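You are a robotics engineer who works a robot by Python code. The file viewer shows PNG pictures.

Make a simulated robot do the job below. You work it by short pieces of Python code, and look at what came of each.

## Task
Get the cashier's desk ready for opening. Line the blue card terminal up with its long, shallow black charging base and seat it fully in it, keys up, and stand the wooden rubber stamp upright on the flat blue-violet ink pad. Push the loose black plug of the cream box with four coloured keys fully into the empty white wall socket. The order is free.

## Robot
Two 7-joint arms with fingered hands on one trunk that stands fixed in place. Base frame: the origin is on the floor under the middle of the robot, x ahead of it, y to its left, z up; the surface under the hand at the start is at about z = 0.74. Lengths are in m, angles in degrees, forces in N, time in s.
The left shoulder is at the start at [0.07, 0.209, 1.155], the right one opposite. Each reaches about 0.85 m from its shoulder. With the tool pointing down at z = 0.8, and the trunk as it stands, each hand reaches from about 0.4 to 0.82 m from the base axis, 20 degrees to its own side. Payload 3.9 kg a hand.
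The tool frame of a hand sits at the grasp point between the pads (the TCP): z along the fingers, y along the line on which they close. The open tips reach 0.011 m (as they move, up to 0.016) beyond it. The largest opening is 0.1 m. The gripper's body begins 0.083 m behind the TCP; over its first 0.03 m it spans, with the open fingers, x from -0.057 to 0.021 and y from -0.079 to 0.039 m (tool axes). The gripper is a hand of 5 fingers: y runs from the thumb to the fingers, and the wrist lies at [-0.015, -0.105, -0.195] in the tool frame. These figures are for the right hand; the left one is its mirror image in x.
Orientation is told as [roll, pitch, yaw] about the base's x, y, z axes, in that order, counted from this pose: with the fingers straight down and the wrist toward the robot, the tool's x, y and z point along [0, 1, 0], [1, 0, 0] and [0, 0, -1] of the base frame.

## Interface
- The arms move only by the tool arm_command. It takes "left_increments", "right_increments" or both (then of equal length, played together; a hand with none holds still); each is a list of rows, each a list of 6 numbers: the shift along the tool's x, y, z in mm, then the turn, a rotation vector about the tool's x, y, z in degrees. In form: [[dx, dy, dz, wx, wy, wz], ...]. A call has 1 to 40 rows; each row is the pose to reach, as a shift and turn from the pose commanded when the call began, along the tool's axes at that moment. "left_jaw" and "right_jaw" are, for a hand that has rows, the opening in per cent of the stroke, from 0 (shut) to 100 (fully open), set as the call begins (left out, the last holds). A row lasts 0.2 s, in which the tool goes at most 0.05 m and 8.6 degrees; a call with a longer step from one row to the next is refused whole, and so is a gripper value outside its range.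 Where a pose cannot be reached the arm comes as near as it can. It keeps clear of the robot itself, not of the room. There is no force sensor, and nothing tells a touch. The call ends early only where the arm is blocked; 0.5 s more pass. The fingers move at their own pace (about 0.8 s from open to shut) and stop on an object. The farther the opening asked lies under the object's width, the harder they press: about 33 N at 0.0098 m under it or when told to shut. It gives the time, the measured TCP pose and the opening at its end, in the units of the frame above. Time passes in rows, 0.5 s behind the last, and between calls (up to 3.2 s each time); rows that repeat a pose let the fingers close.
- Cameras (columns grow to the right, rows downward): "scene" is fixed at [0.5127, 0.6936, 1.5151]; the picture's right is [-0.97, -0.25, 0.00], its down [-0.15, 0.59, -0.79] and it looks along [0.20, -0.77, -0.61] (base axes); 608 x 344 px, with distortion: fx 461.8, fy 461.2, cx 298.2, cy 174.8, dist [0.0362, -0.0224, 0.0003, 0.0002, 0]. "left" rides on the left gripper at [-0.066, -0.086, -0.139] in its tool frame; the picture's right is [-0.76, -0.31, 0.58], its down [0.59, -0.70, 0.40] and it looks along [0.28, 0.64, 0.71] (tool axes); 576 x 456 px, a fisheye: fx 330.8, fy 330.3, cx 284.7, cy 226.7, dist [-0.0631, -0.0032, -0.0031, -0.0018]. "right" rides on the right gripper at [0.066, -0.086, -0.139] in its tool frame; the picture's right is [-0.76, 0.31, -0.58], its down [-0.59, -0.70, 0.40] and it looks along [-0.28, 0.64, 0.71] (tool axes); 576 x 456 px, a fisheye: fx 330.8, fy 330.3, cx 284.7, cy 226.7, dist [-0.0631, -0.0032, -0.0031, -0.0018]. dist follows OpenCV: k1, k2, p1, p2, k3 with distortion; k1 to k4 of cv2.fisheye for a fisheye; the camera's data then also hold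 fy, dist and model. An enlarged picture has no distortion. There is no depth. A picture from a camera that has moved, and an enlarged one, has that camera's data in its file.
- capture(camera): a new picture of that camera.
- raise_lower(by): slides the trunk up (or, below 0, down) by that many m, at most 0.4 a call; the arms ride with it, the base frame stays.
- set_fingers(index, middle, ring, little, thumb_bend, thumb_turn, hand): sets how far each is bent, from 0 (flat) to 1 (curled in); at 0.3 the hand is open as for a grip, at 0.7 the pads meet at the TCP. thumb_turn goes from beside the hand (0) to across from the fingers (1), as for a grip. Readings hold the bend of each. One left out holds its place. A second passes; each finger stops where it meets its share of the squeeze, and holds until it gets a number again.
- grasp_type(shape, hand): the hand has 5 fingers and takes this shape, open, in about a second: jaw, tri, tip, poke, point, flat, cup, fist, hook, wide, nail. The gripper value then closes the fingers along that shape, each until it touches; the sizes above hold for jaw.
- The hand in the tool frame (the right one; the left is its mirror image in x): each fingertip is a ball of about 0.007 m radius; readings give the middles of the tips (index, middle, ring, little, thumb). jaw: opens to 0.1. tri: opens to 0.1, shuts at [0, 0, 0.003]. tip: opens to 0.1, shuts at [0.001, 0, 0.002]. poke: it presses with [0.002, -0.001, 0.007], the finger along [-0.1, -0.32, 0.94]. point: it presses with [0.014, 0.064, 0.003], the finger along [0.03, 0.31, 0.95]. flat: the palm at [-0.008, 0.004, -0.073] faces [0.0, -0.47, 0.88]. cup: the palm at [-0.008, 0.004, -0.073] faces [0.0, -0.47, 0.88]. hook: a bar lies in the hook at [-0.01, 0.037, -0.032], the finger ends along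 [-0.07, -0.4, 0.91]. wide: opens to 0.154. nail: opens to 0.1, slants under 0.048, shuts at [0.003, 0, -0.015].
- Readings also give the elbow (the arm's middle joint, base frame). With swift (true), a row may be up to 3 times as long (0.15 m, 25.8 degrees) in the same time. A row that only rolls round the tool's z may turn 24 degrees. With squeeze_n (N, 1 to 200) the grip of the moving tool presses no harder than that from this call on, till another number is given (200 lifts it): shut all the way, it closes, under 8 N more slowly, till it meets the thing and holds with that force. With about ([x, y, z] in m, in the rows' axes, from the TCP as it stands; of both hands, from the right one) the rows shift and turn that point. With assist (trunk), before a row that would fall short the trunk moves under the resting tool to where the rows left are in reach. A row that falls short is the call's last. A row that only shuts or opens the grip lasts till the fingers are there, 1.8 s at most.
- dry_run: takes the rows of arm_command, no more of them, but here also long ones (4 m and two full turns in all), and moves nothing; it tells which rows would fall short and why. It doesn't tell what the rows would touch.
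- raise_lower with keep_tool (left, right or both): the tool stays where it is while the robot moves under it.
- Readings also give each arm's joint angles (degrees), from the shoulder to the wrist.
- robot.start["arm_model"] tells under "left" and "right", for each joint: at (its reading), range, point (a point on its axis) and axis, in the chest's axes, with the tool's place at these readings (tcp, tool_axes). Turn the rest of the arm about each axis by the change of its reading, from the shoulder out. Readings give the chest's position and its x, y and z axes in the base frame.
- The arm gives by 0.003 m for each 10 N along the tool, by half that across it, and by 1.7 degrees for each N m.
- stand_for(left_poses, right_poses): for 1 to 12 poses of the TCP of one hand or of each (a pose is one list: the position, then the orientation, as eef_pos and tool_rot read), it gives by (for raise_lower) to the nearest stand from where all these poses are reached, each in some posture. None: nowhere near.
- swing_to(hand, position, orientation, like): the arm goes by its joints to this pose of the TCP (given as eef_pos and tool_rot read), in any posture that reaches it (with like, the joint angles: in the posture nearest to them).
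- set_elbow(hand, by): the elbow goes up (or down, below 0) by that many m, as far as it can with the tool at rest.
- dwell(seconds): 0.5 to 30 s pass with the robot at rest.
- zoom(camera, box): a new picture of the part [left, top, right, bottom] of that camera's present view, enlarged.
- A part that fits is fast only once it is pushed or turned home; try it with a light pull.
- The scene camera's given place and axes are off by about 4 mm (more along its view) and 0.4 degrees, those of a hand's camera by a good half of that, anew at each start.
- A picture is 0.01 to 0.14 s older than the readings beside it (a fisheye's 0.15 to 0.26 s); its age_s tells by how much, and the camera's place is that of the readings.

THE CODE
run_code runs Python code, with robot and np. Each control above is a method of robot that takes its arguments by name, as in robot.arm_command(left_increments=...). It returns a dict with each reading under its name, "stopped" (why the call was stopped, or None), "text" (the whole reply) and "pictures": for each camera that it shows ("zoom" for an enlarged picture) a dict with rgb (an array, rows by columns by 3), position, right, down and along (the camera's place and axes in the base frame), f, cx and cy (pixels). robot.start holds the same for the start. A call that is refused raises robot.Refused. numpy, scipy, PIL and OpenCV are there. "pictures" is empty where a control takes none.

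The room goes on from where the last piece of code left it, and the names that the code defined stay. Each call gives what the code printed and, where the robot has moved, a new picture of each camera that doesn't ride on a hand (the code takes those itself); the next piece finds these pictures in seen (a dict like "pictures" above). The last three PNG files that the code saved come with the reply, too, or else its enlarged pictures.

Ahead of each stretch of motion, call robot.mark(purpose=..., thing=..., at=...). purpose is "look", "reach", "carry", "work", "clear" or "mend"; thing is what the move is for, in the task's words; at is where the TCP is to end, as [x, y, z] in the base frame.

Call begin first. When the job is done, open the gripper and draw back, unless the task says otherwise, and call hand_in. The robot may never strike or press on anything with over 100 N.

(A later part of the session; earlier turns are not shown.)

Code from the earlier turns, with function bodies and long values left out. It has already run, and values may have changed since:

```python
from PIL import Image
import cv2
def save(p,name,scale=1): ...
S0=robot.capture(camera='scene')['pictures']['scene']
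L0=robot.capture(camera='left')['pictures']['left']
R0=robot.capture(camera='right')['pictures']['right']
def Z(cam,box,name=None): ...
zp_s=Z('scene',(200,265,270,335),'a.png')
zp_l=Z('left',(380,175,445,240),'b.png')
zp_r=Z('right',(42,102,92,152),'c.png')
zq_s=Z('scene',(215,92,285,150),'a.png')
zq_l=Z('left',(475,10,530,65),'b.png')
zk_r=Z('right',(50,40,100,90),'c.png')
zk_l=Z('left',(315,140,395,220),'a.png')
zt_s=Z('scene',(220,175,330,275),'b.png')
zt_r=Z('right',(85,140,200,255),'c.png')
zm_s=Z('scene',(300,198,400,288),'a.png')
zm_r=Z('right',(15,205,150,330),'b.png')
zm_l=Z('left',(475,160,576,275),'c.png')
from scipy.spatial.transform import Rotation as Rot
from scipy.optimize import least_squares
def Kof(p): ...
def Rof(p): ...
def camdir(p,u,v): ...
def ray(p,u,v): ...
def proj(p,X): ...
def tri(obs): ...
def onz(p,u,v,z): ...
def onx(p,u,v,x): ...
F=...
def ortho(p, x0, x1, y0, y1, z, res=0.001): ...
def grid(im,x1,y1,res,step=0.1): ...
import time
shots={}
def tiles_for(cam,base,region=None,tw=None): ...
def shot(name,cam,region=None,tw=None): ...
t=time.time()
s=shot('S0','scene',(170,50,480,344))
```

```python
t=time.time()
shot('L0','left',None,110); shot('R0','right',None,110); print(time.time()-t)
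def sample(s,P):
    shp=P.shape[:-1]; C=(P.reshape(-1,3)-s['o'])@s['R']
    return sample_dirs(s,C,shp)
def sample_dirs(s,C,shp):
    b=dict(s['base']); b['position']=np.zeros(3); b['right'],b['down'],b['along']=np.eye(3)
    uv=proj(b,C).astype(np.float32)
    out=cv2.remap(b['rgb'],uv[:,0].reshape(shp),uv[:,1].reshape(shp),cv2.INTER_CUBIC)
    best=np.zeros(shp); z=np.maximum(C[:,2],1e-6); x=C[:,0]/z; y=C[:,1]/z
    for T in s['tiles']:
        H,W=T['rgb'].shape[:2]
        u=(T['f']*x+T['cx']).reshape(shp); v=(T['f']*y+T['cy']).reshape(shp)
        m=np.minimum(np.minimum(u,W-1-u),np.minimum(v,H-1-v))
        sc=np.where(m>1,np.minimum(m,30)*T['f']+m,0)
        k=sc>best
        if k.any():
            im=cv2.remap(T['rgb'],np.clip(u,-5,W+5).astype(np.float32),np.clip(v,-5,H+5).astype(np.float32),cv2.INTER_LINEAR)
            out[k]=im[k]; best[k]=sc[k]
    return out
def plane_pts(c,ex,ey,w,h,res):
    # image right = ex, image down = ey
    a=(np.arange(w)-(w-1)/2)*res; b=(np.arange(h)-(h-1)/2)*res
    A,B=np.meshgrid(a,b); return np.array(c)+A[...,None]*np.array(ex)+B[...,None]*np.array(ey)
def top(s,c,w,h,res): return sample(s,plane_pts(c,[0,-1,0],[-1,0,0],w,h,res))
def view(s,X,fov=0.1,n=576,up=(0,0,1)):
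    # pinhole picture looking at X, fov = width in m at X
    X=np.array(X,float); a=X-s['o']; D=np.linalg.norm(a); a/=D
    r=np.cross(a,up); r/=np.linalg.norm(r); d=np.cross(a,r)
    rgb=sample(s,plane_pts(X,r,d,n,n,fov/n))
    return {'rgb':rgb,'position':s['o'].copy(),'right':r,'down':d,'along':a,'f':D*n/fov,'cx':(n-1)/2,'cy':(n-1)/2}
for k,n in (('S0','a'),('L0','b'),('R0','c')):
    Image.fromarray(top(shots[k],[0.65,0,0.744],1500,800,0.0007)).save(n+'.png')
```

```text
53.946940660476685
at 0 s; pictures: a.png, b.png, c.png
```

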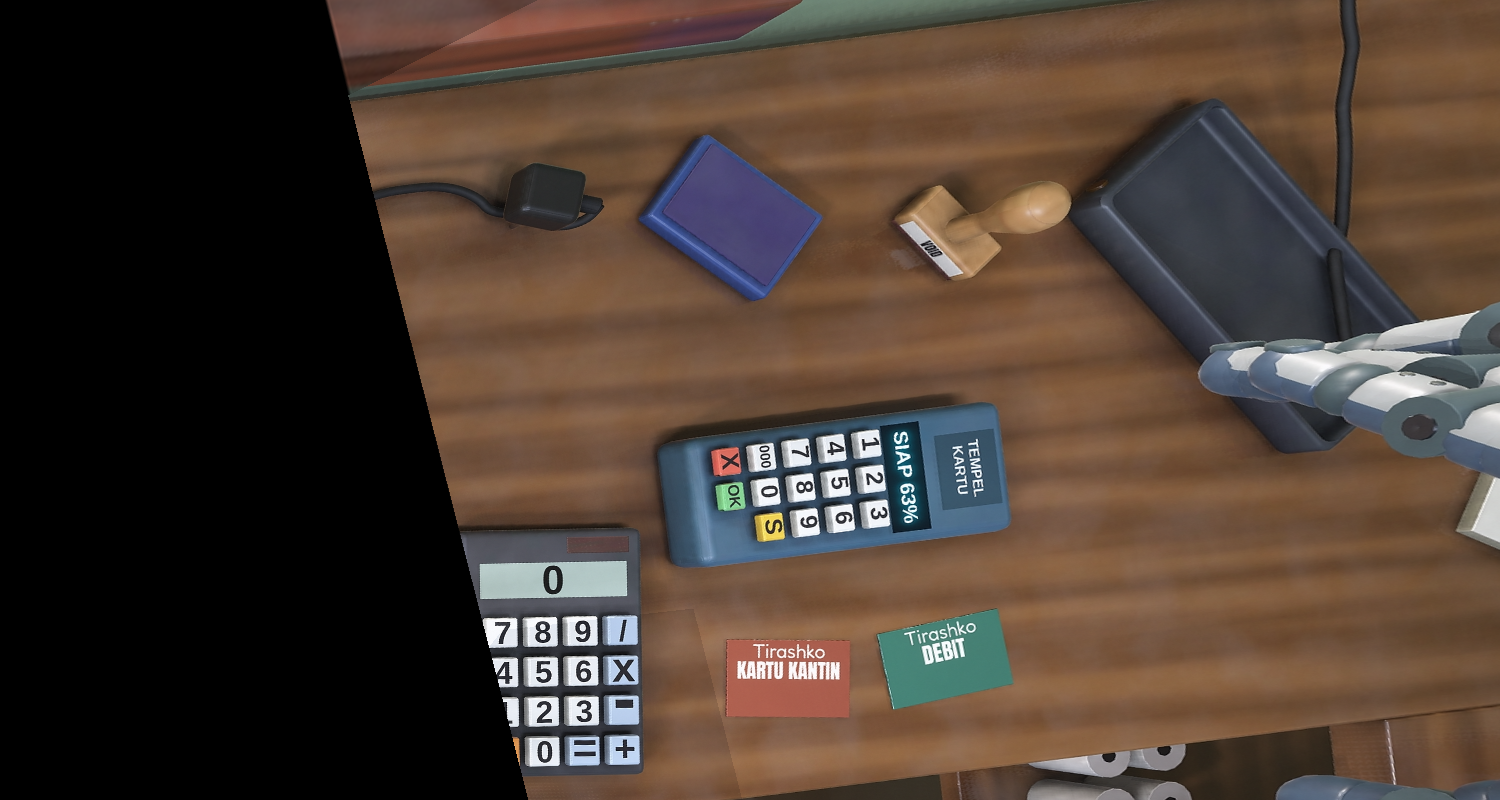

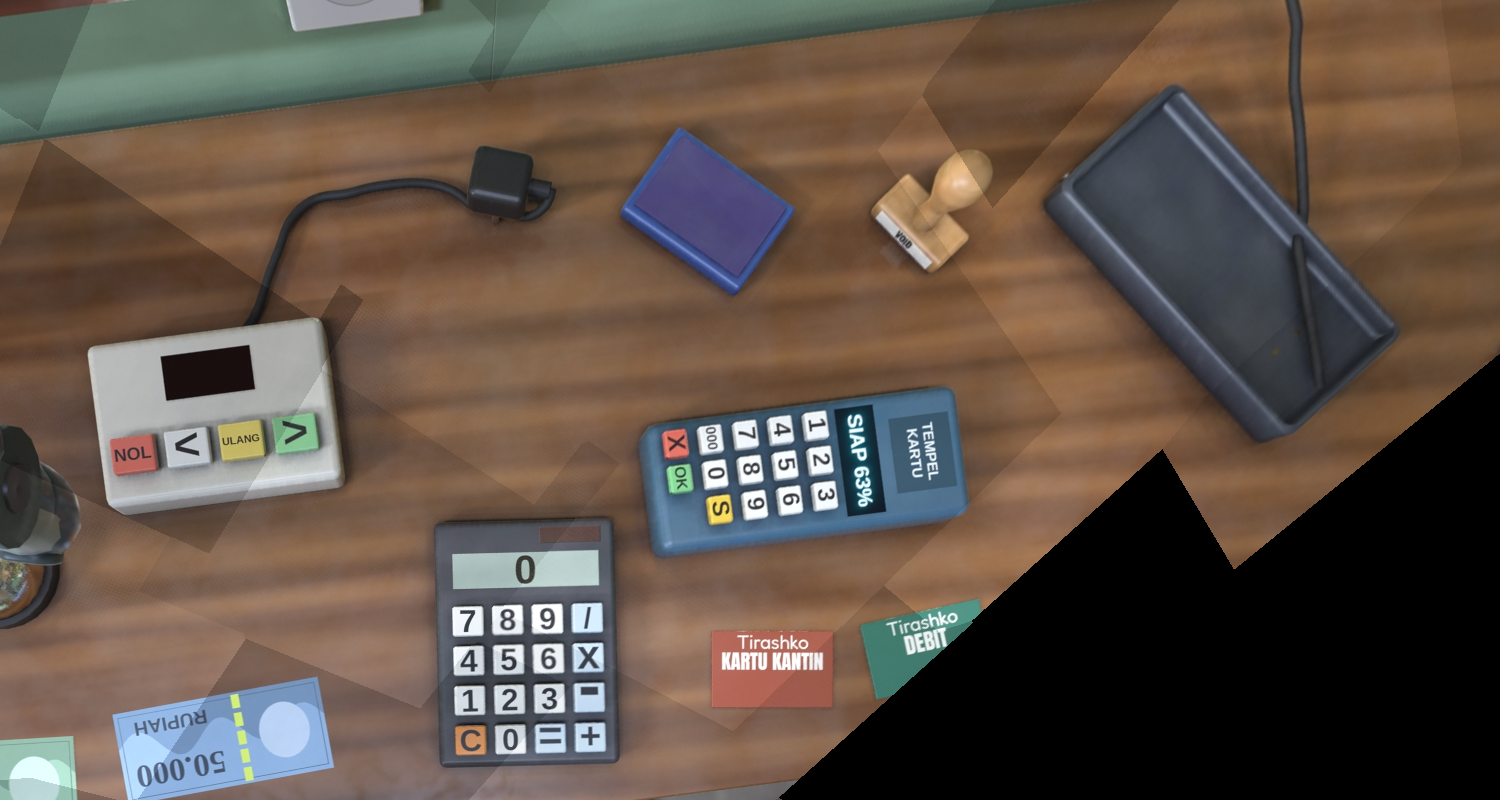

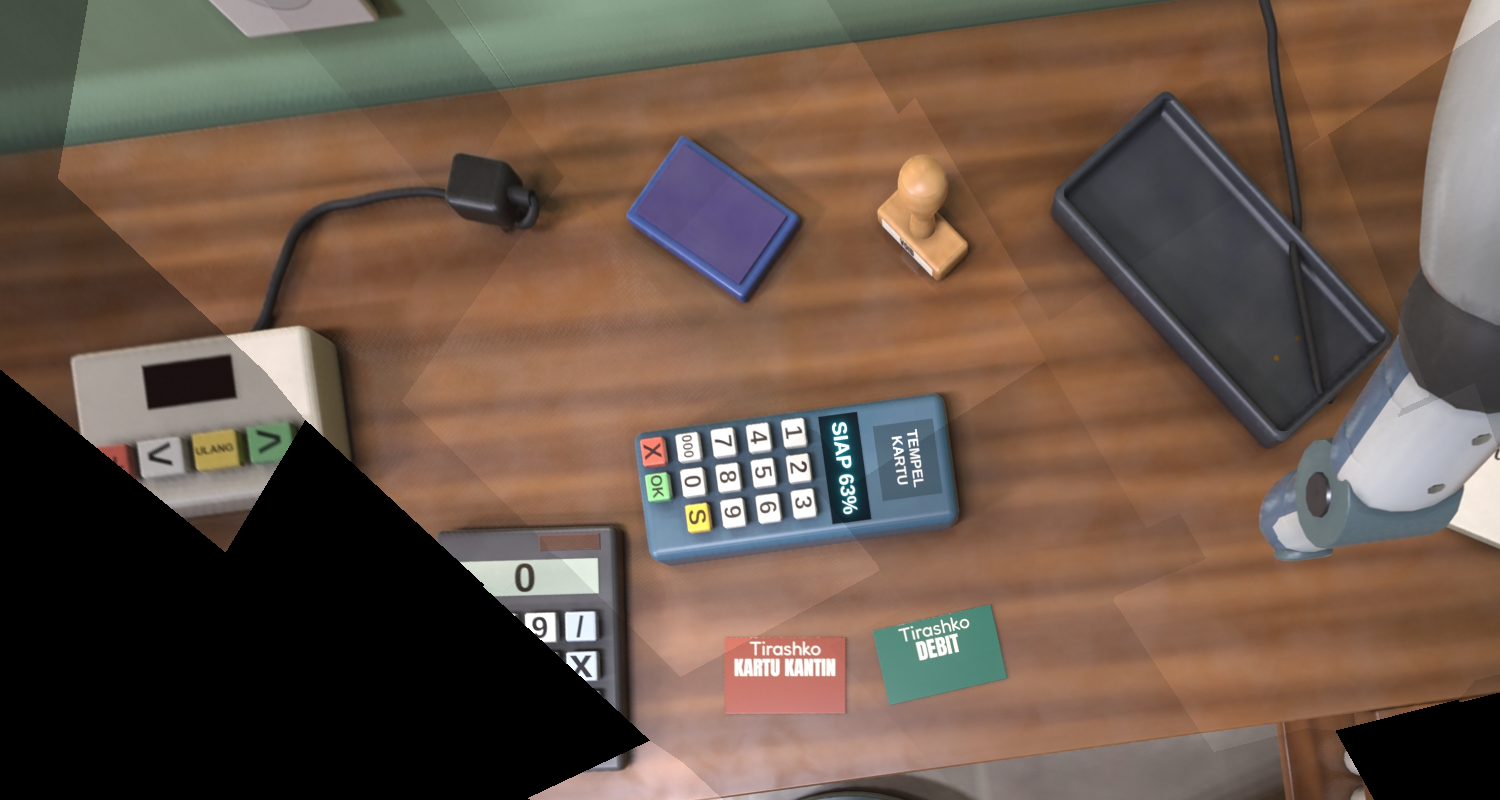

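```python
def px2w(s,col,row,z):
    P=np.array([0.65-(row-399.5)*0.0007,-(col-749.5)*0.0007,0.744]); d=P-s['o']; return s['o']+d*(z-s['o'][2])/d[2]
WA=np.radians(7.0); wn=np.array([np.cos(WA),np.sin(WA),0]); wr=np.array([np.sin(WA),-np.cos(WA),0])
anch={}
def add(name,ref,X,size,ex=(0,-1,0),ey=(-1,0,0),tag='fix'):
    s=shots[ref]; d=(np.array(X)-s['o'])@s['R']
    anch[name]={'X':np.array(X,float),'ref':ref,'size':size,'ex':np.array(ex,float),'ey':np.array(ey,float),'obs':{ref:d/np.linalg.norm(d)},'tag':tag}
sL,sR,sS=shots['L0'],shots['R0'],shots['S0']
for n,c,r,z,sz,tag in [('kartu',752,656,.745,.026,'fix'),('kantin',794,656,.745,.026,'fix'),
  ('disp1',856,432,.778,.02,'term'),('disp2',863,490,.778,.02,'term'),('tempel',921,452,.778,.036,'term'),
  ('tX',675,443,.784,.014,'term'),('tOK',680,479,.784,.014,'term'),('tS',718,510,.784,.014,'term'),('t1',815,426,.784,.014,'term'),('t3',825,495,.784,.014,'term'),('t8',750,468,.784,.014,'term'),
  ('c0',525,570,.760,.022,'fix'),('c9',547,620,.764,.018,'fix'),('c/',587,617,.764,.018,'fix'),('cX',588,657,.764,.018,'fix'),('c+',590,737,.764,.018,'fix'),('c7',467,621,.764,.018,'fix'),('c00',510,739,.764,.018,'fix'),('c5',508,660,.764,.018,'fix'),
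  ('b<',186,446,.785,.022,'box'),('bU',241,440,.785,.026,'box'),('b>',295,433,.785,.022,'box'),('bd',248,369,.78,.05,'box'),('bN',133,454,.785,.026,'box'),
  ('note',180,772,.744,.04,'fix'),('note2',262,730,.744,.05,'fix')]:
    add(n,'L0',px2w(sL,c,r,z),sz,tag=tag)
for n,c,r,z,sz,tag in [('debit',935,640,.745,.04,'fix'),('gc1',1005,679,.745,.012,'fix'),('gc2',889,703,.745,.012,'fix'),('rc1',725,712,.745,.012,'fix'),('rc2',846,712,.745,.012,'fix'),('gold',1276,357,.750,.010,'base')]:
    add(n,'R0',px2w(sR,c,r,z),sz,tag=tag)
def gray(im):
    g=cv2.cvtColor(im,cv2.COLOR_RGB2GRAY).astype(np.float32); return cv2.GaussianBlur(g,(0,0),1.2)
def match(a,s,search=0.014,res=0.0002):
    ref=shots[a['ref']]; n=np.cross(a['ex'],a['ey'])
    d=ref['R']@a['obs'][a['ref']]; Xr=ref['o']+d*((a['X']-ref['o'])@n)/(d@n)
    w=int(a['size']/res)|1; m=int(search/res)
    C=(a['X']-s['o'])@s['R']
    if C[2]<0.02 or abs((a['X']-s['o'])@n)/np.linalg.norm(C)<0.25: return None
    T=gray(sample(ref,plane_pts(Xr,a['ex'],a['ey'],w,w,res)))
    I=gray(sample(s,plane_pts(a['X'],a['ex'],a['ey'],w+2*m,w+2*m,res)))
    R=cv2.matchTemplate(I,T,cv2.TM_CCOEFF_NORMED); _,mx,_,(j,i)=cv2.minMaxLoc(R)
    if not(0<i<2*m and 0<j<2*m): return None
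    def sp(a_,b_,c_): 
        q=a_-2*b_+c_; return 0.5*(a_-c_)/q if q<0 else 0
    du=j-m+sp(R[i,j-1],R[i,j],R[i,j+1]); dv=i-m+sp(R[i-1,j],R[i,j],R[i+1,j])
    P=a['X']+res*(du*a['ex']+dv*a['ey']); d=(P-s['o'])@s['R']
    return mx,d/np.linalg.norm(d),res*np.array([du,dv])*1000
def match_all(sn,tags=('fix','box','term','base','wall'),search=0.014,thr=0.86,verbose=True):
    s=shots[sn]; out=[]
    for n,a in anch.items():
        if a['ref']==sn or a['tag'] not in tags or a.get('manual'): continue
        r=match(a,s,search); a['obs'].pop(sn,None)
        if r and r[0]>thr: a['obs'][sn]=r[1]; out.append('%s %.2f (%.1f,%.1f)'%(n,r[0],*r[2]))
    if verbose: print(sn,'; '.join(out))
for k in ('S0','L0','R0'): match_all(k)
```

```text
S0 kartu 0.98 (10.6,6.2); kantin 0.97 (10.9,6.4); disp1 0.97 (12.8,5.3); disp2 0.96 (12.6,5.7); tempel 0.96 (13.0,5.6); tX 0.97 (12.6,5.3); tOK 0.96 (12.5,5.5); tS 0.97 (12.6,5.8); t3 0.98 (13.6,6.0); t8 0.98 (13.1,5.6); c0 0.98 (9.4,4.8); c9 0.98 (12.1,5.9); c/ 0.99 (12.4,6.1); cX 0.98 (12.2,6.3); c+ 0.98 (11.8,6.7); c7 1.00 (-13.6,0.3); c00 0.98 (11.2,6.4); c5 0.97 (11.6,6.0); debit 0.97 (3.2,2.8)
L0 debit 0.86 (-9.0,-4.0); gc2 0.99 (0.8,7.8); gold 0.89 (-3.5,-4.2)
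R0 kartu 0.99 (9.3,4.4); kantin 0.98 (9.2,4.3); disp1 0.99 (8.7,4.8); disp2 0.99 (8.8,4.4); tempel 0.98 (8.7,4.4); tX 0.96 (7.6,5.0); tOK 0.92 (7.8,4.9); tS 0.92 (7.8,4.7); t1 0.90 (7.5,4.7); t3 0.95 (7.6,4.5); t8 0.94 (7.7,4.8); c0 0.98 (9.3,5.1); c/ 1.00 (6.7,5.1); c+ 1.00 (5.8,8.6); b< 0.97 (9.2,6.0); bd 0.93 (11.0,6.1); bN 1.00 (-8.6,10.6)
at 0 s; pictures: none, as the robot has not moved
```

```python
_match=match
def match(a,s,search=0.014,res=0.0002):
    r=_match(a,s,search,res)
    if r is None: return None
    d=s['R']@r[1]; n=np.cross(a['ex'],a['ey']); P=s['o']+d*((a['X']-s['o'])@n)/(d@n)
    w=int(a['size']/res)|1
    im=sample(s,plane_pts(P,a['ex'],a['ey'],w,w,res))
    if (im.max(axis=2)<3).mean()>0.01 or gray(im).std()<2: return None
    return r
def addm(name,obs,tag='wall'):
    # manual anchor: list of (shotname, picture, u, v)
    o={}
    for sn,p,u,v in obs: o[sn]=camdir(p,u,v) if np.allclose(Rof(p),shots[sn]['R0'],atol=2e-3) and p['f']<1e9 and 'age_s' in p else shots[sn]['R'].T@ray(p,u,v)[1]
    X,_=tri([(p,u,v) for sn,p,u,v in obs])
    anch[name]={'X':X,'ref':obs[0][0],'obs':o,'tag':tag,'manual':True}
addm('sillT',[('R0',zk_r,488,268),('L0',zk_l,396,64),('S0',zt_s,66,162)])
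addm('sillB',[('R0',zk_r,487,378),('L0',zk_l,453,149),('S0',zt_s,74,216)])
addm('h2',[('R0',zk_r,353,323.5),('L0',zk_l,220.5,367)])
addm('h1',[('R0',zk_r,294.5,284.5),('L0',zk_l,174,409.5)])
cal={'scene':np.zeros(6),'left':np.zeros(6),'right':np.zeros(6)}
groups={'cards':['kartu','kantin','debit','gc1','gc2','rc1','rc2'],'tkeys':['tX','tOK','tS','t1','t3','t8'],'ttop':['disp1','disp2','tempel'],'ck':['c9','c/','cX','c+','c7','c00','c5'],'bk':['b<','bU','b>','bN'],'h':['h1','h2']}
def posed(s,c,e):
    # c: mount error in camera axes (mm, deg); e: reading error of this shot
    R=s['R0']@Rot.from_rotvec(np.radians(c[3:]+e[3:])).as_matrix()
    return s['o0']+s['R0']@(c[:3]+e[:3])/1000,R
extra=[]
def BA(verbose=True):
    sn=[n for n in shots if any(n in a['obs'] and len(a['obs'])>1 for a in anch.values())]
    an=[n for n,a in anch.items() if len(a['obs'])>1]
    cams=['scene','left','right']
    x0=np.r_[np.concatenate([cal[c] for c in cams]),np.concatenate([shots[n].get('e',np.zeros(6)) for n in sn]),np.concatenate([anch[n]['X']*1000 for n in an])]
    si={n:i for i,n in enumerate(sn)}; ai={n:i for i,n in enumerate(an)}
    ob=[(si[k],ai[n],d,3.0 if anch[n].get('manual') else 1.0) for n in an for k,d in anch[n]['obs'].items()]
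    I=np.array([o[0] for o in ob]);J=np.array([o[1] for o in ob]);D=np.array([o[2] for o in ob]);Wt=np.array([o[3] for o in ob])
    E1=np.cross(D,[0,1,0]);E1/=np.linalg.norm(E1,axis=1)[:,None];E2=np.cross(D,E1)
    def un(x): return dict(zip(cams,x[:18].reshape(3,6))),x[18:18+6*len(sn)].reshape(-1,6),x[18+6*len(sn):].reshape(-1,3)/1000
    def f(x,det=False):
        c,e,X=un(x); P=[posed(shots[n],c[shots[n]['cam']],e[i]) for i,n in enumerate(sn)]
        O=np.array([p[0] for p in P]);R=np.array([p[1] for p in P])
        C=np.einsum('ni,nij->nj',X[J]-O[I],R[I]); dist=np.linalg.norm(C,axis=1)
        r1=(C*E1).sum(1);r2=(C*E2).sum(1)
        if det: return np.hypot(r1,r2)*1000
        sg=(0.00008+0.0002*dist)*Wt
        r=np.r_[r1/sg,r2/sg]; r=np.sign(r)*np.sqrt(2*4*(np.sqrt(1+r*r/4)-1))
        out=[r,c['scene']/[3,3,5,.3,.3,.3],c['left']/[2,2,3,.2,.2,.2],c['right']/[2,2,3,.2,.2,.2]]
        for i,n in enumerate(sn): out.append(e[i]/([.01]*3+[.001]*3 if shots[n]['cam']=='scene' else [.4]*3+[.06]*3))
        for g in groups.values():
            z=np.array([X[ai[n],2] for n in g if n in ai]); 
            if len(z)>1: out.append((z-z.mean())/0.0002)
        for fn in extra: out.append(fn(c,dict(zip(sn,P)),{n:X[i] for n,i in ai.items()}))
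        return np.concatenate(out)
    sol=least_squares(f,x0,method='lm' if len(f(x0))>len(x0) else 'trf',x_scale=1.0)
    c,e,X=un(sol.x); cov=np.linalg.pinv(sol.jac.T@sol.jac); sd=np.sqrt(np.diag(cov))
    for k in cams: cal[k]=c[k].copy()
    for n,s in shots.items():
        if n in si: s['e']=e[si[n]].copy()
        s['o'],s['R']=posed(s,cal[s['cam']],s.get('e',np.zeros(6)))
    for n in an: anch[n]['X']=X[ai[n]].copy(); anch[n]['sd']=sd[18+6*len(sn)+3*ai[n]:][:3]
    res=f(sol.x,True)
    if verbose:
        for i,k in enumerate(cams): print(k,cal[k].round(2),'sd',sd[6*i:6*i+6].round(2))
        print('rms mm',np.sqrt((res**2).mean()).round(3),'cost',round(sol.cost,1),'worst',[(sn[I[k]],an[J[k]],res[k].round(2)) for k in np.argsort(-res)[:6]])
        for n in sn: print(' ',n,shots[n]['e'].round(2),(I==si[n]).sum())
for k in ('S0','L0','R0'): match_all(k,search=0.016,thr=0.88,verbose=False)
for n,k in (('c7','S0'),('gc2','L0'),('c+','R0'),('bN','R0')): anch[n]['obs'].pop(k,None)
BA()
for it in range(2):
    for k in ('S0','L0','R0'): match_all(k,search=0.003,thr=0.88,verbose=it==1)
    BA(it==1)
for n,a in anch.items(): print(n,a['X'],list(a['obs']),a.get('sd'))
```

```text
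scene [-2.47  2.36 -2.67 -0.29 -0.22 -0.25] sd [2.26 2.11 3.56 0.11 0.13 0.14]
left [ 2.69 -0.72 -3.65 -0.05  0.01  0.01] sd [1.56 1.55 1.84 0.14 0.14 0.12]
right [-0.74 -1.65 -1.39 -0.01  0.15  0.12] sd [1.69 1.7  2.04 0.14 0.15 0.13]
rms mm 0.172 cost 8.6 worst [('R0', 'sillB', np.float64(0.79)), ('R0', 'sillT', np.float64(0.58)), ('L0', 'sillB', np.float64(0.48)), ('L0', 'sillT', np.float64(0.47)), ('S0', 'sillB', np.float64(0.46)), ('S0', 'sillT', np.float64(0.4))]
  S0 [-0.  0. -0. -0. -0. -0.] 21
  L0 [ 0.11 -0.03 -0.06 -0.    0.    0.  ] 25
  R0 [-0.03 -0.07 -0.02 -0.    0.01  0.01] 21
S0 kartu 0.98 (-0.1,-0.0); kantin 0.98 (-0.1,0.0); disp1 0.96 (0.0,-0.1); disp2 0.96 (0.0,-0.0); tempel 0.97 (-0.2,-0.1); tX 0.98 (0.0,-0.0); tOK 0.97 (0.0,0.0); tS 0.98 (0.0,0.0); t1 0.98 (0.1,-0.0); t3 0.98 (0.1,0.0); t8 0.98 (0.0,0.0); c0 0.98 (-0.0,-0.1); c9 0.98 (0.0,-0.0); c/ 0.99 (0.0,0.0); cX 0.98 (0.0,0.0); c+ 0.99 (0.0,0.1); c7 0.99 (-0.1,-0.1); c00 0.99 (-0.0,0.1); c5 0.98 (-0.0,0.0); debit 0.97 (-0.1,0.1)
L0 gold 0.90 (0.0,-0.1)
R0 kartu 0.99 (-0.0,-0.1); kantin 0.98 (-0.0,-0.1); disp1 0.99 (-0.0,0.1); disp2 0.99 (-0.0,-0.0); tempel 0.99 (0.0,0.0); tX 0.97 (0.0,0.0); tOK 0.93 (0.0,0.0); tS 0.92 (0.0,-0.0); t1 0.92 (0.0,-0.0); t3 0.96 (-0.0,-0.0); t8 0.95 (0.0,-0.0); c0 0.98 (-0.0,0.1); c/ 1.00 (0.0,0.0); b< 0.97 (0.0,0.1); bd 0.94 (0.0,0.1)
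scene [-2.31  2.37 -2.82 -0.29 -0.24 -0.24] sd [2.25 2.1  3.55 0.11 0.13 0.14]
left [ 2.67 -0.77 -3.62 -0.05  0.01  0.02] sd [1.56 1.55 1.84 0.14 0.13 0.12]
right [-0.75 -1.65 -1.32 -0.01  0.16  0.13] sd [1.69 1.69 2.04 0.14 0.15 0.13]
rms mm 0.171 cost 8.8 worst [('R0', 'sillB', np.float64(0.79)), ('R0', 'sillT', np.float64(0.58)), ('S0', 'sillB', np.float64(0.49)), ('L0', 'sillB', np.float64(0.47)), ('L0', 'sillT', np.float64(0.46)), ('S0', 'sillT', np.float64(0.42))]
  S0 [-0.  0. -0. -0. -0. -0.] 22
  L0 [ 0.11 -0.03 -0.06 -0.    0.    0.  ] 26
  R0 [-0.03 -0.07 -0.02 -0.    0.01  0.01] 21
kartu [ 0.4678 -0.0075  0.7383] ['L0', 'S0', 'R0'] [2.0661 1.9481 4.0271]
kantin [ 0.4678 -0.0372  0.7383] ['L0', 'S0', 'R0'] [2.0788 2.0281 4.0308]
disp1 [ 0.6154 -0.0653  0.7718] ['L0', 'S0', 'R0'] [2.3187 2.0976 3.8592]
disp2 [ 0.5767 -0.0701  0.7718] ['L0', 'S0', 'R0'] [2.2118 2.1018 3.8572]
tempel [ 0.6021 -0.1089  0.7718] ['L0', 'S0', 'R0'] [2.3056 2.2511 3.8667]
tX [0.6055 0.058  0.7803] ['L0', 'S0', 'R0'] [2.2177 1.8076 3.7505]
tOK [0.5817 0.0546 0.7803] ['L0', 'S0', 'R0'] [2.1548 1.8033 3.7488]
tS [0.5613 0.0296 0.7803] ['L0', 'S0', 'R0'] [2.1155 1.8351 3.7487]
t1 [ 0.6167 -0.0344  0.7803] ['L0', 'S0', 'R0'] [2.2908 1.9997 3.7594]
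t3 [ 0.5712 -0.041   0.7803] ['L0', 'S0', 'R0'] [2.1694 2.0048 3.7568]
t8 [0.589  0.0085 0.7803] ['L0', 'S0', 'R0'] [2.1908 1.8838 3.7526]
c0 [0.526  0.1546 0.7538] ['L0', 'S0', 'R0'] [2.0642 1.7872 3.9072]
c9 [0.4906 0.1403 0.7623] ['L0', 'S0'] [2.0133 1.7616 3.8314]
c/ [0.4926 0.1131 0.7623] ['L0', 'S0', 'R0'] [2.018  1.7645 3.8301]
cX [0.4654 0.1124 0.7623] ['L0', 'S0'] [2.0006 1.7685 3.8333]
c+ [0.411  0.111  0.7623] ['L0', 'S0'] [2.01   1.7742 3.8351]
c7 [0.49   0.1948 0.7622] ['L0', 'S0'] [2.0099 1.7958 3.829 ]
c00 [0.4096 0.1655 0.7623] ['L0', 'S0'] [2.0082 1.7696 3.8329]
c5 [0.4634 0.1669 0.7623] ['L0', 'S0'] [1.9945 1.7681 3.8311]
b< [0.6036 0.3809 0.7796] ['L0', 'R0'] [2.2835 2.4503 4.2306]
bU [0.6088 0.3464 0.785 ] ['L0'] None
b> [0.6134 0.3111 0.785 ] ['L0'] None
bd [0.6576 0.3417 0.7717] ['L0', 'R0'] [2.4542 2.2992 4.2139]
bN [0.5997 0.4169 0.785 ] ['L0'] None
note [0.3893 0.3987 0.744 ] ['L0'] None
note2 [0.4187 0.3412 0.744 ] ['L0'] None
debit [ 0.4833 -0.1284  0.7383] ['R0', 'S0'] [2.1419 2.3509 4.0481]
gc1 [ 0.4544 -0.1787  0.745 ] ['R0'] None
gc2 [ 0.4376 -0.0977  0.745 ] ['R0'] None
rc1 [0.4313 0.0169 0.745 ] ['R0'] None
rc2 [ 0.4313 -0.0676  0.745 ] ['R0'] None
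gold [ 0.678  -0.3649  0.7516] ['R0', 'L0'] [3.0173 4.0149 4.9005]
sillT [0.8197 0.1685 0.9485] ['R0', 'L0', 'S0'] [2.855  1.843  2.9693]
sillB [0.8204 0.1683 0.9094] ['R0', 'L0', 'S0'] [2.9046 1.874  3.1811]
h2 [0.8688 0.2554 0.8389] ['R0', 'L0'] [3.4152 2.1749 3.8618]
h1 [0.8664 0.2744 0.8389] ['R0', 'L0'] [3.4022 2.234  3.8623]
at 0 s; pictures: none, as the robot has not moved
```

```python
def ax(deg): a=np.radians(deg); return np.array([np.cos(a),np.sin(a),0])
def rect_view(s,c,ang,w,h,res=0.0002,step=0.01):
    ex=ax(ang); ey=ax(ang-90)
    im=sample(s,plane_pts(c,ex,ey,w,h,res)).copy()
    im=np.clip(255*(im/255.)**0.7,0,255).astype(np.uint8)
    for k in range(-30,31):
        u=int(round((w-1)/2+k*step/res)); v=int(round((h-1)/2+k*step/res))
        if 0<=u<w: cv2.line(im,(u,0),(u,8),(255,255,0)); cv2.line(im,(u,h-8),(u,h),(255,255,0)); cv2.putText(im,str(int(k*step*1000)),(u-10,20),0,0.35,(255,255,0))
        if 0<=v<h: cv2.line(im,(0,v),(8,v),(255,255,0)); cv2.line(im,(w-8,v),(w,v),(255,255,0)); cv2.putText(im,str(int(k*step*1000)),(10,v+4),0,0.35,(255,255,0))
    return im
A=anch
d=A['t1']['X']-A['tX']['X']; print(np.degrees(np.arctan2(d[1],d[0])), np.linalg.norm(d))
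d=A['t3']['X']-A['tS']['X']; print(np.degrees(np.arctan2(d[1],d[0])), np.linalg.norm(d))
ims=[rect_view(shots[k],[0.594,-0.033,0.7718],-82.5,1300,560) for k in ('R0','L0','S0')]
for im,n in zip(ims,'abc'): Image.fromarray(im).save(n+'.png')
```

```text
-83.0435539115657 0.09307215083122519
-81.98659358889965 0.07125020883842625
at 0 s; pictures: a.png, b.png, c.png
```

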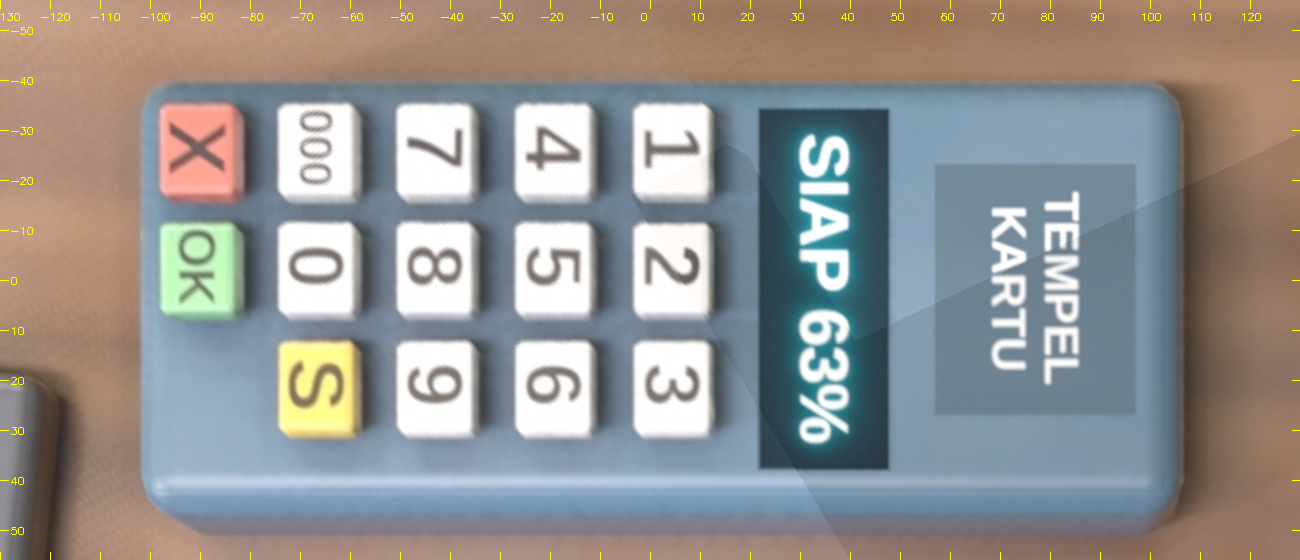

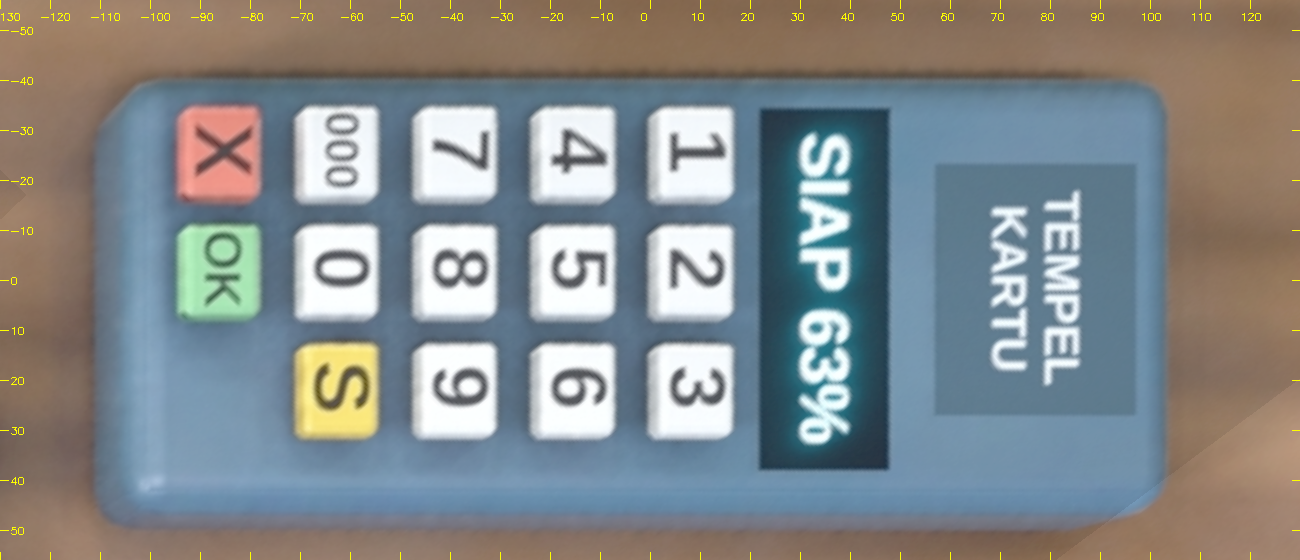

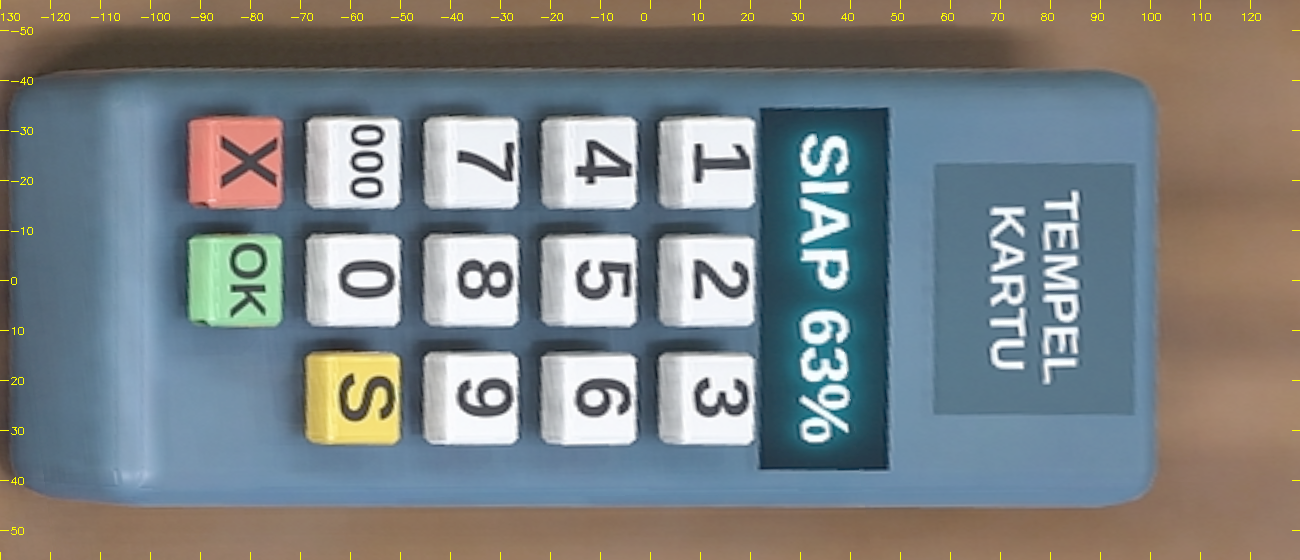

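```python
ims=[rect_view(shots[k],[0.737,-0.32,0.762],-132.5,1400,700) for k in ('R0','L0','S0')]
for im,n in zip(ims,'abc'): Image.fromarray(im).save(n+'.png')
```

```text
at 0 s; pictures: a.png, b.png, c.png
```

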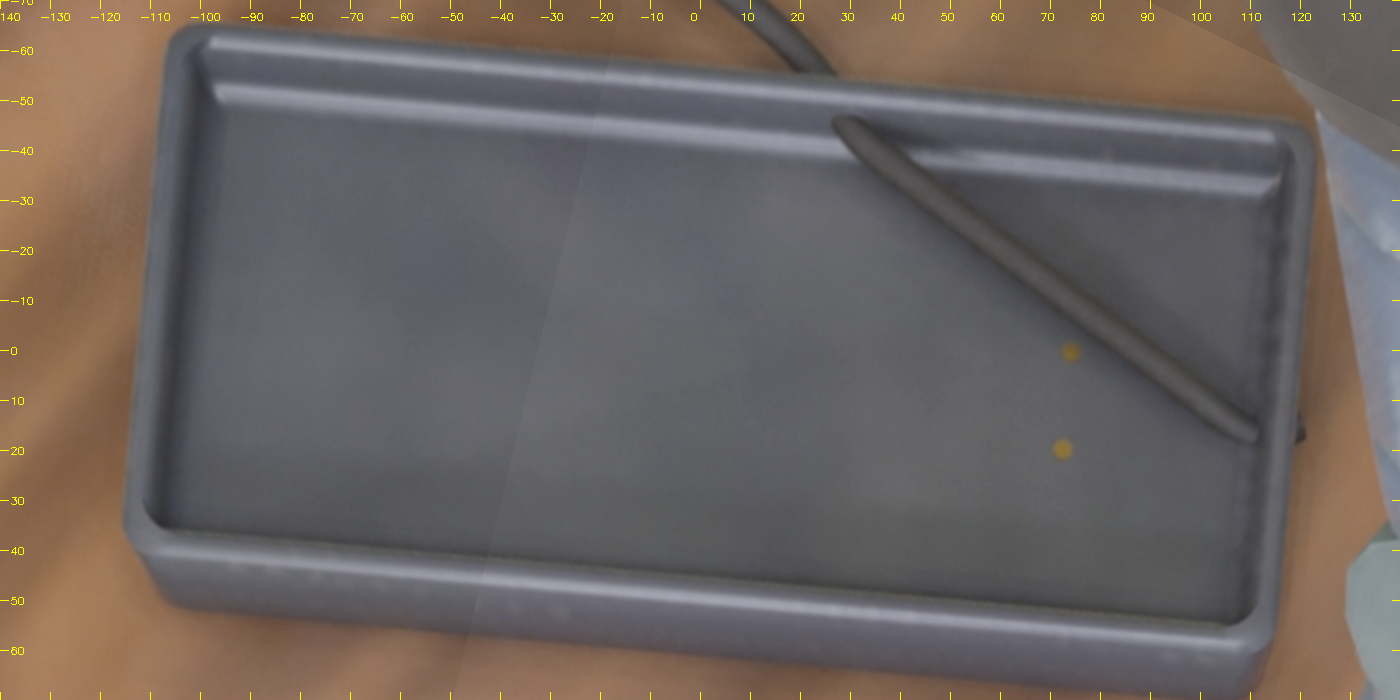

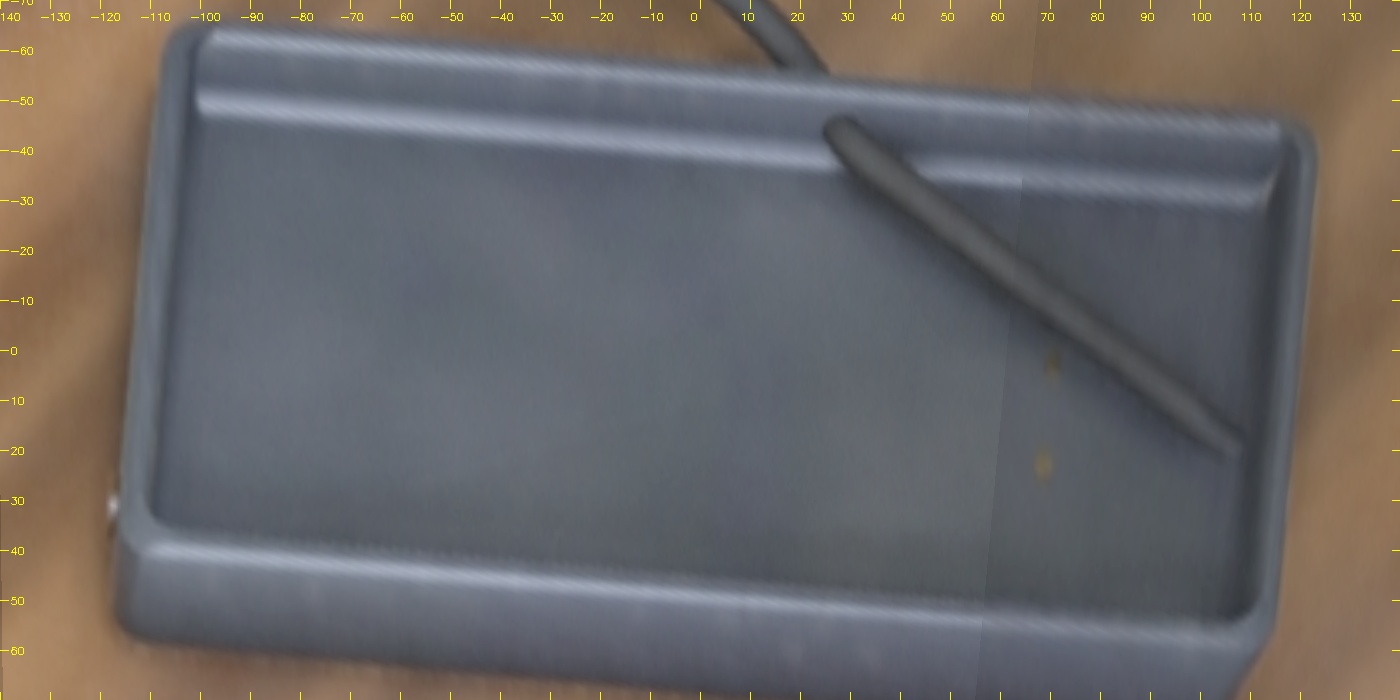

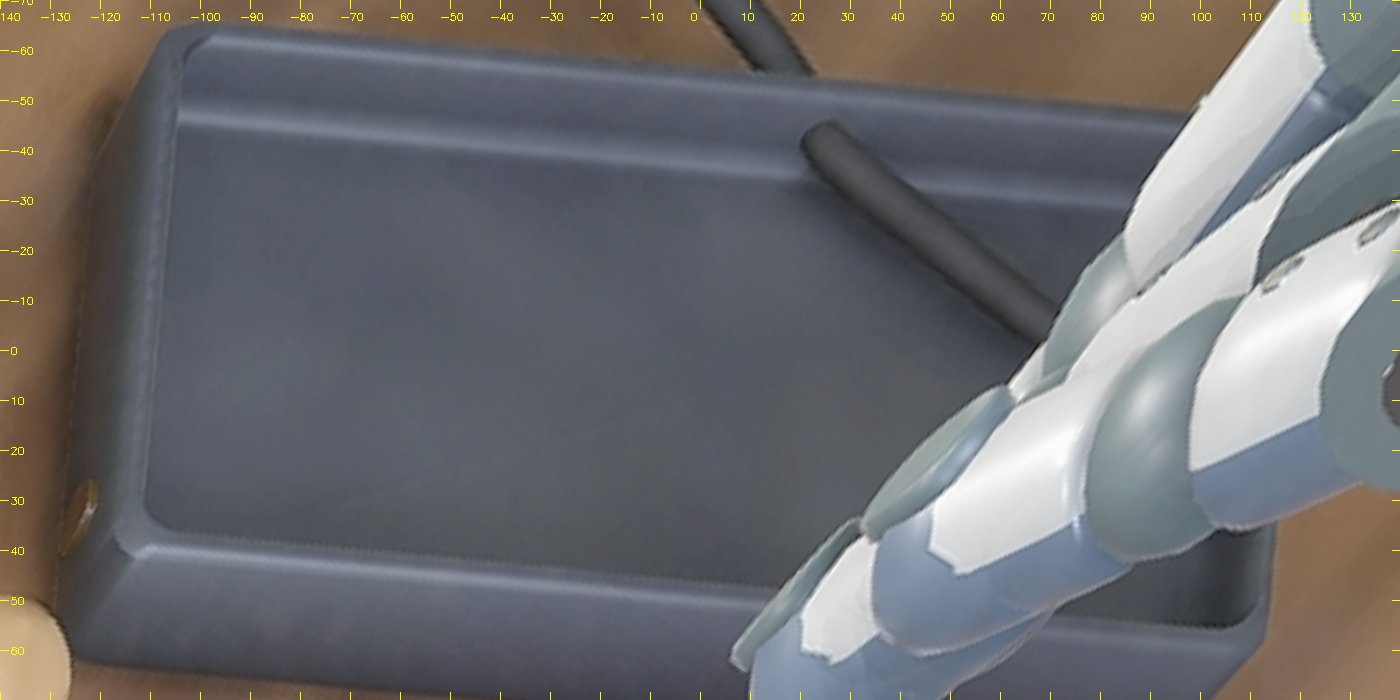

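```python
from scipy.spatial import ConvexHull
from scipy.ndimage import map_coordinates, gaussian_filter1d
SG=np.array([[i,j,k] for i in(-1,1) for j in(-1,1) for k in(-1,1)],float)
def sdf_box(P,h,r):
    q=np.abs(P)-(h-r); return np.linalg.norm(np.maximum(q,0),axis=-1)+np.minimum(q.max(axis=-1),0)-r
def ray_box(o,D,c,R,h,r):
    ol=(o-c)@R; Dl=D@R; t0=-(ol*Dl).sum(-1); a=t0-np.linalg.norm(h)*1.1; b=t0+np.linalg.norm(h)*1.1
    g=0.381966
    for _ in range(42):
        m1=a+g*(b-a); m2=b-g*(b-a)
        k=sdf_box(ol+m1[:,None]*Dl,h,r)<sdf_box(ol+m2[:,None]*Dl,h,r)
        b=np.where(k,m2,b); a=np.where(k,a,m1)
    return sdf_box(ol+((a+b)/2)[:,None]*Dl,h,r)
_sph=np.random.RandomState(0).randn(1500,3); _sph/=np.linalg.norm(_sph,axis=1)[:,None]
def outline(p,c,R,h,r,n=160):
    P=((SG*(h-r))[:,None,:]+r*_sph[None]).reshape(-1,3)@R.T+c
    uv=proj(p,P); H=ConvexHull(uv); q=uv[H.vertices]; q=np.r_[q,q[:1]]
    L=np.r_[0,np.cumsum(np.linalg.norm(np.diff(q,axis=0),axis=1))]; t=np.linspace(0,L[-1],n,endpoint=False)
    f=lambda t:np.c_[np.interp(t%L[-1],L,q[:,0]),np.interp(t%L[-1],L,q[:,1])]
    pts=f(t); tg=f(t+2)-f(t-2); tg/=np.linalg.norm(tg,axis=1)[:,None]
    return pts,np.c_[tg[:,1],-tg[:,0]]
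def edges(p,pts,nr,rng,feat,thr):
    F=cv2.GaussianBlur(feat(p['rgb'].astype(np.float32)),(0,0),1.0)
    ts=np.arange(-rng,rng+.01,0.25); out=[]
    for q,n in zip(pts,nr):
        tg=np.array([-n[1],n[0]]); prof=0
        for k in(-2,0,2):
            xy=q+k*tg+ts[:,None]*n; prof=prof+map_coordinates(F,[xy[:,1],xy[:,0]],order=1,mode='nearest')/3
        g=gaussian_filter1d(prof,4,order=1)*4; i=np.argmax(g)
        if 2<i<len(ts)-3 and g[i]>thr: out.append(q+ts[i]*n)
    return np.array(out).reshape(-1,2)
def pdirs(p,uv):
    d=np.c_[(uv[:,0]-p['cx'])/p['f'],(uv[:,1]-p['cy'])/p['f'],np.ones(len(uv))]@Rof(p).T; return d/np.linalg.norm(d,axis=1)[:,None]
def fit_box(views,x0,model,feat,thr,rngs=(12,6,4),prior=None,mask=None):
    x=np.array(x0,float)
    for rng in rngs:
        c,R,h,r=model(x); E=[]
        for i,p in enumerate(views):
            pts,nr=outline(p,c,R,h,r); e=edges(p,pts,nr,rng,feat,thr)
            if mask is not None: e=e[mask(i,p,e)]
            E.append(e)
        Ds=[pdirs(p,e) for p,e in zip(views,E)]
        def f(x):
            c,R,h,r=model(x); o=[ray_box(p['position'],D,c,R,h,r)*1000/0.25 for p,D in zip(views,Ds)]
            if prior is not None: o.append(prior(x))
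            return np.concatenate(o)
        sol=least_squares(f,x,loss='cauchy',diff_step=None,x_scale=1.0); x=sol.x
    sd=np.sqrt(np.diag(np.linalg.pinv(sol.jac.T@sol.jac)))
    ims=[]
    for p,e in zip(views,E):
        im=np.clip(255*(p['rgb']/255.)**0.7,0,255).astype(np.uint8).copy(); pts,_=outline(p,*model(x),n=300)
        for q in pts: cv2.circle(im,tuple(np.round(q).astype(int)),0,(0,255,0),-1)
        for q in e: cv2.circle(im,tuple(np.round(q).astype(int)),1,(255,0,0),-1)
        ims.append(im)
    return x,sd,np.median(np.abs(sol.fun))*0.25,np.hstack(ims)
Rz=lambda a:Rot.from_euler('z',a,degrees=True).as_matrix()
def flat_model(x): # cx,cy,z0,yaw,L,W,H,r in mm
    return np.array([x[0],x[1],x[2]+x[6]/2])/1000,Rz(x[3]),np.array(x[4:7])/2000,x[7]/1000
wood=lambda im:(im[...,0]-im[...,2])/(im.sum(-1)+30)*300
c0=np.array([0.737,-0.32,0.75])+0.0035*ax(-132.5)-0.0015*ax(-222.5)
V=[view(shots[k],c0,0.28,800) for k in('R0','L0','S0')]
xb,sd,m,im=fit_box(V,[c0[0]*1000,c0[1]*1000,738,-137.2,229,106,25,3],flat_model,wood,2.5,prior=lambda x:np.array([(x[2]-737.8)/0.3]))
print(xb,sd,m); Image.fromarray(im).save('a.png')
c0=np.array([0.594,-0.033,0.755])+0.001*ax(-82.5)+0.0017*ax(-172.5)
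V=[view(shots[k],c0,0.26,800) for k in('R0','L0','S0')]
xt,sd,m,im=fit_box(V,[c0[0]*1000,c0[1]*1000,738,-82.5,208,86,34,6],flat_model,wood,2.5,prior=lambda x:np.array([(x[2]-737.8)/0.3]))
print(xt,sd,m); Image.fromarray(im).save('b.png')
Image.fromarray(rect_view(shots['R0'],[xb[0]/1000,xb[1]/1000,0.762],xb[3],1400,700)).save('c.png')
```

```text
[ 736.5458 -324.8317  737.007  -137.6884  233.5343  109.0133   29.4071    9.054 ] [0.0787 0.0773 0.1907 0.0259 0.1175 0.2424 0.3676 0.3175] 0.1744407185923346
[592.2933 -34.4778 737.3538 -82.5851 210.8318  88.3459  34.4201   8.398 ] [0.0244 0.041  0.1436 0.0187 0.1154 0.0593 0.255  0.1966] 0.12224427089217726
at 0 s; pictures: c.png
```

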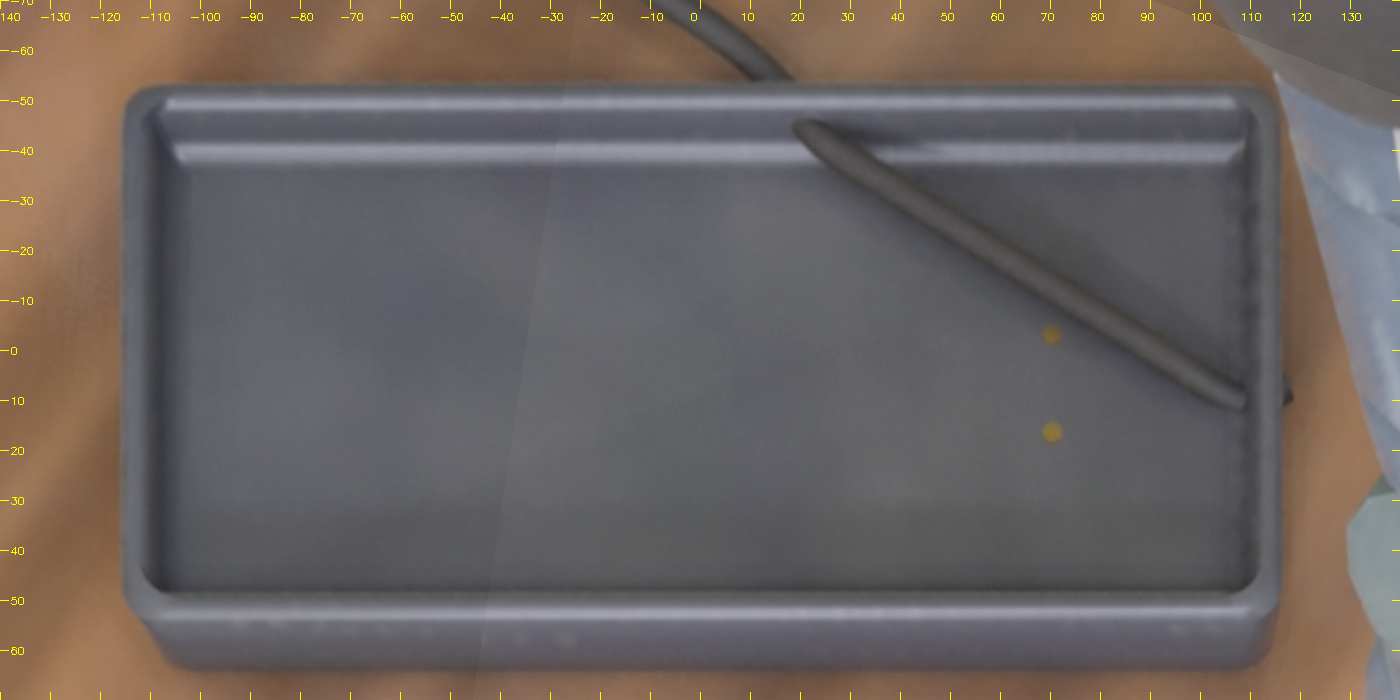

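```python
def br(im,g=0.55): return np.clip(255*(im/255.)**g,0,255).astype(np.uint8)
Xp,_=tri([(dict(zp_s,position=shots['S0']['o'],right=shots['S0']['R'][:,0],down=shots['S0']['R'][:,1],along=shots['S0']['R'][:,2]),291,138),
          (dict(zp_l,position=shots['L0']['o'],right=shots['L0']['R'][:,0],down=shots['L0']['R'][:,1],along=shots['L0']['R'][:,2]),256,300),
          (dict(zp_r,position=shots['R0']['o'],right=shots['R0']['R'][:,0],down=shots['R0']['R'][:,1],along=shots['R0']['R'][:,2]),327,313)])
print(Xp,_)
VP=[view(shots[k],Xp,0.1,520) for k in('R0','L0','S0')]
Image.fromarray(np.hstack([br(v['rgb']) for v in VP])).save('a.png')
Xq=np.array([0.925,-0.25,0.83])
def fixp(p,sn): s=shots[sn]; return dict(p,position=s['o'],right=s['R'][:,0],down=s['R'][:,1],along=s['R'][:,2])
Xq,e=tri([(fixp(zq_s,'S0'),278,176),(fixp(zq_l,'L0'),233,362)]); print(Xq,e)
VQ=[view(shots[k],Xq,0.14,520) for k in('R0','L0','S0')]
Image.fromarray(np.hstack([br(v['rgb']) for v in VQ])).save('b.png')
```

```text
[0.7841 0.1731 0.7686] [0.6467 0.9982 0.7893]
[ 0.9358 -0.3374  0.837 ] [0.149 0.149]
at 0 s; pictures: a.png, b.png
```

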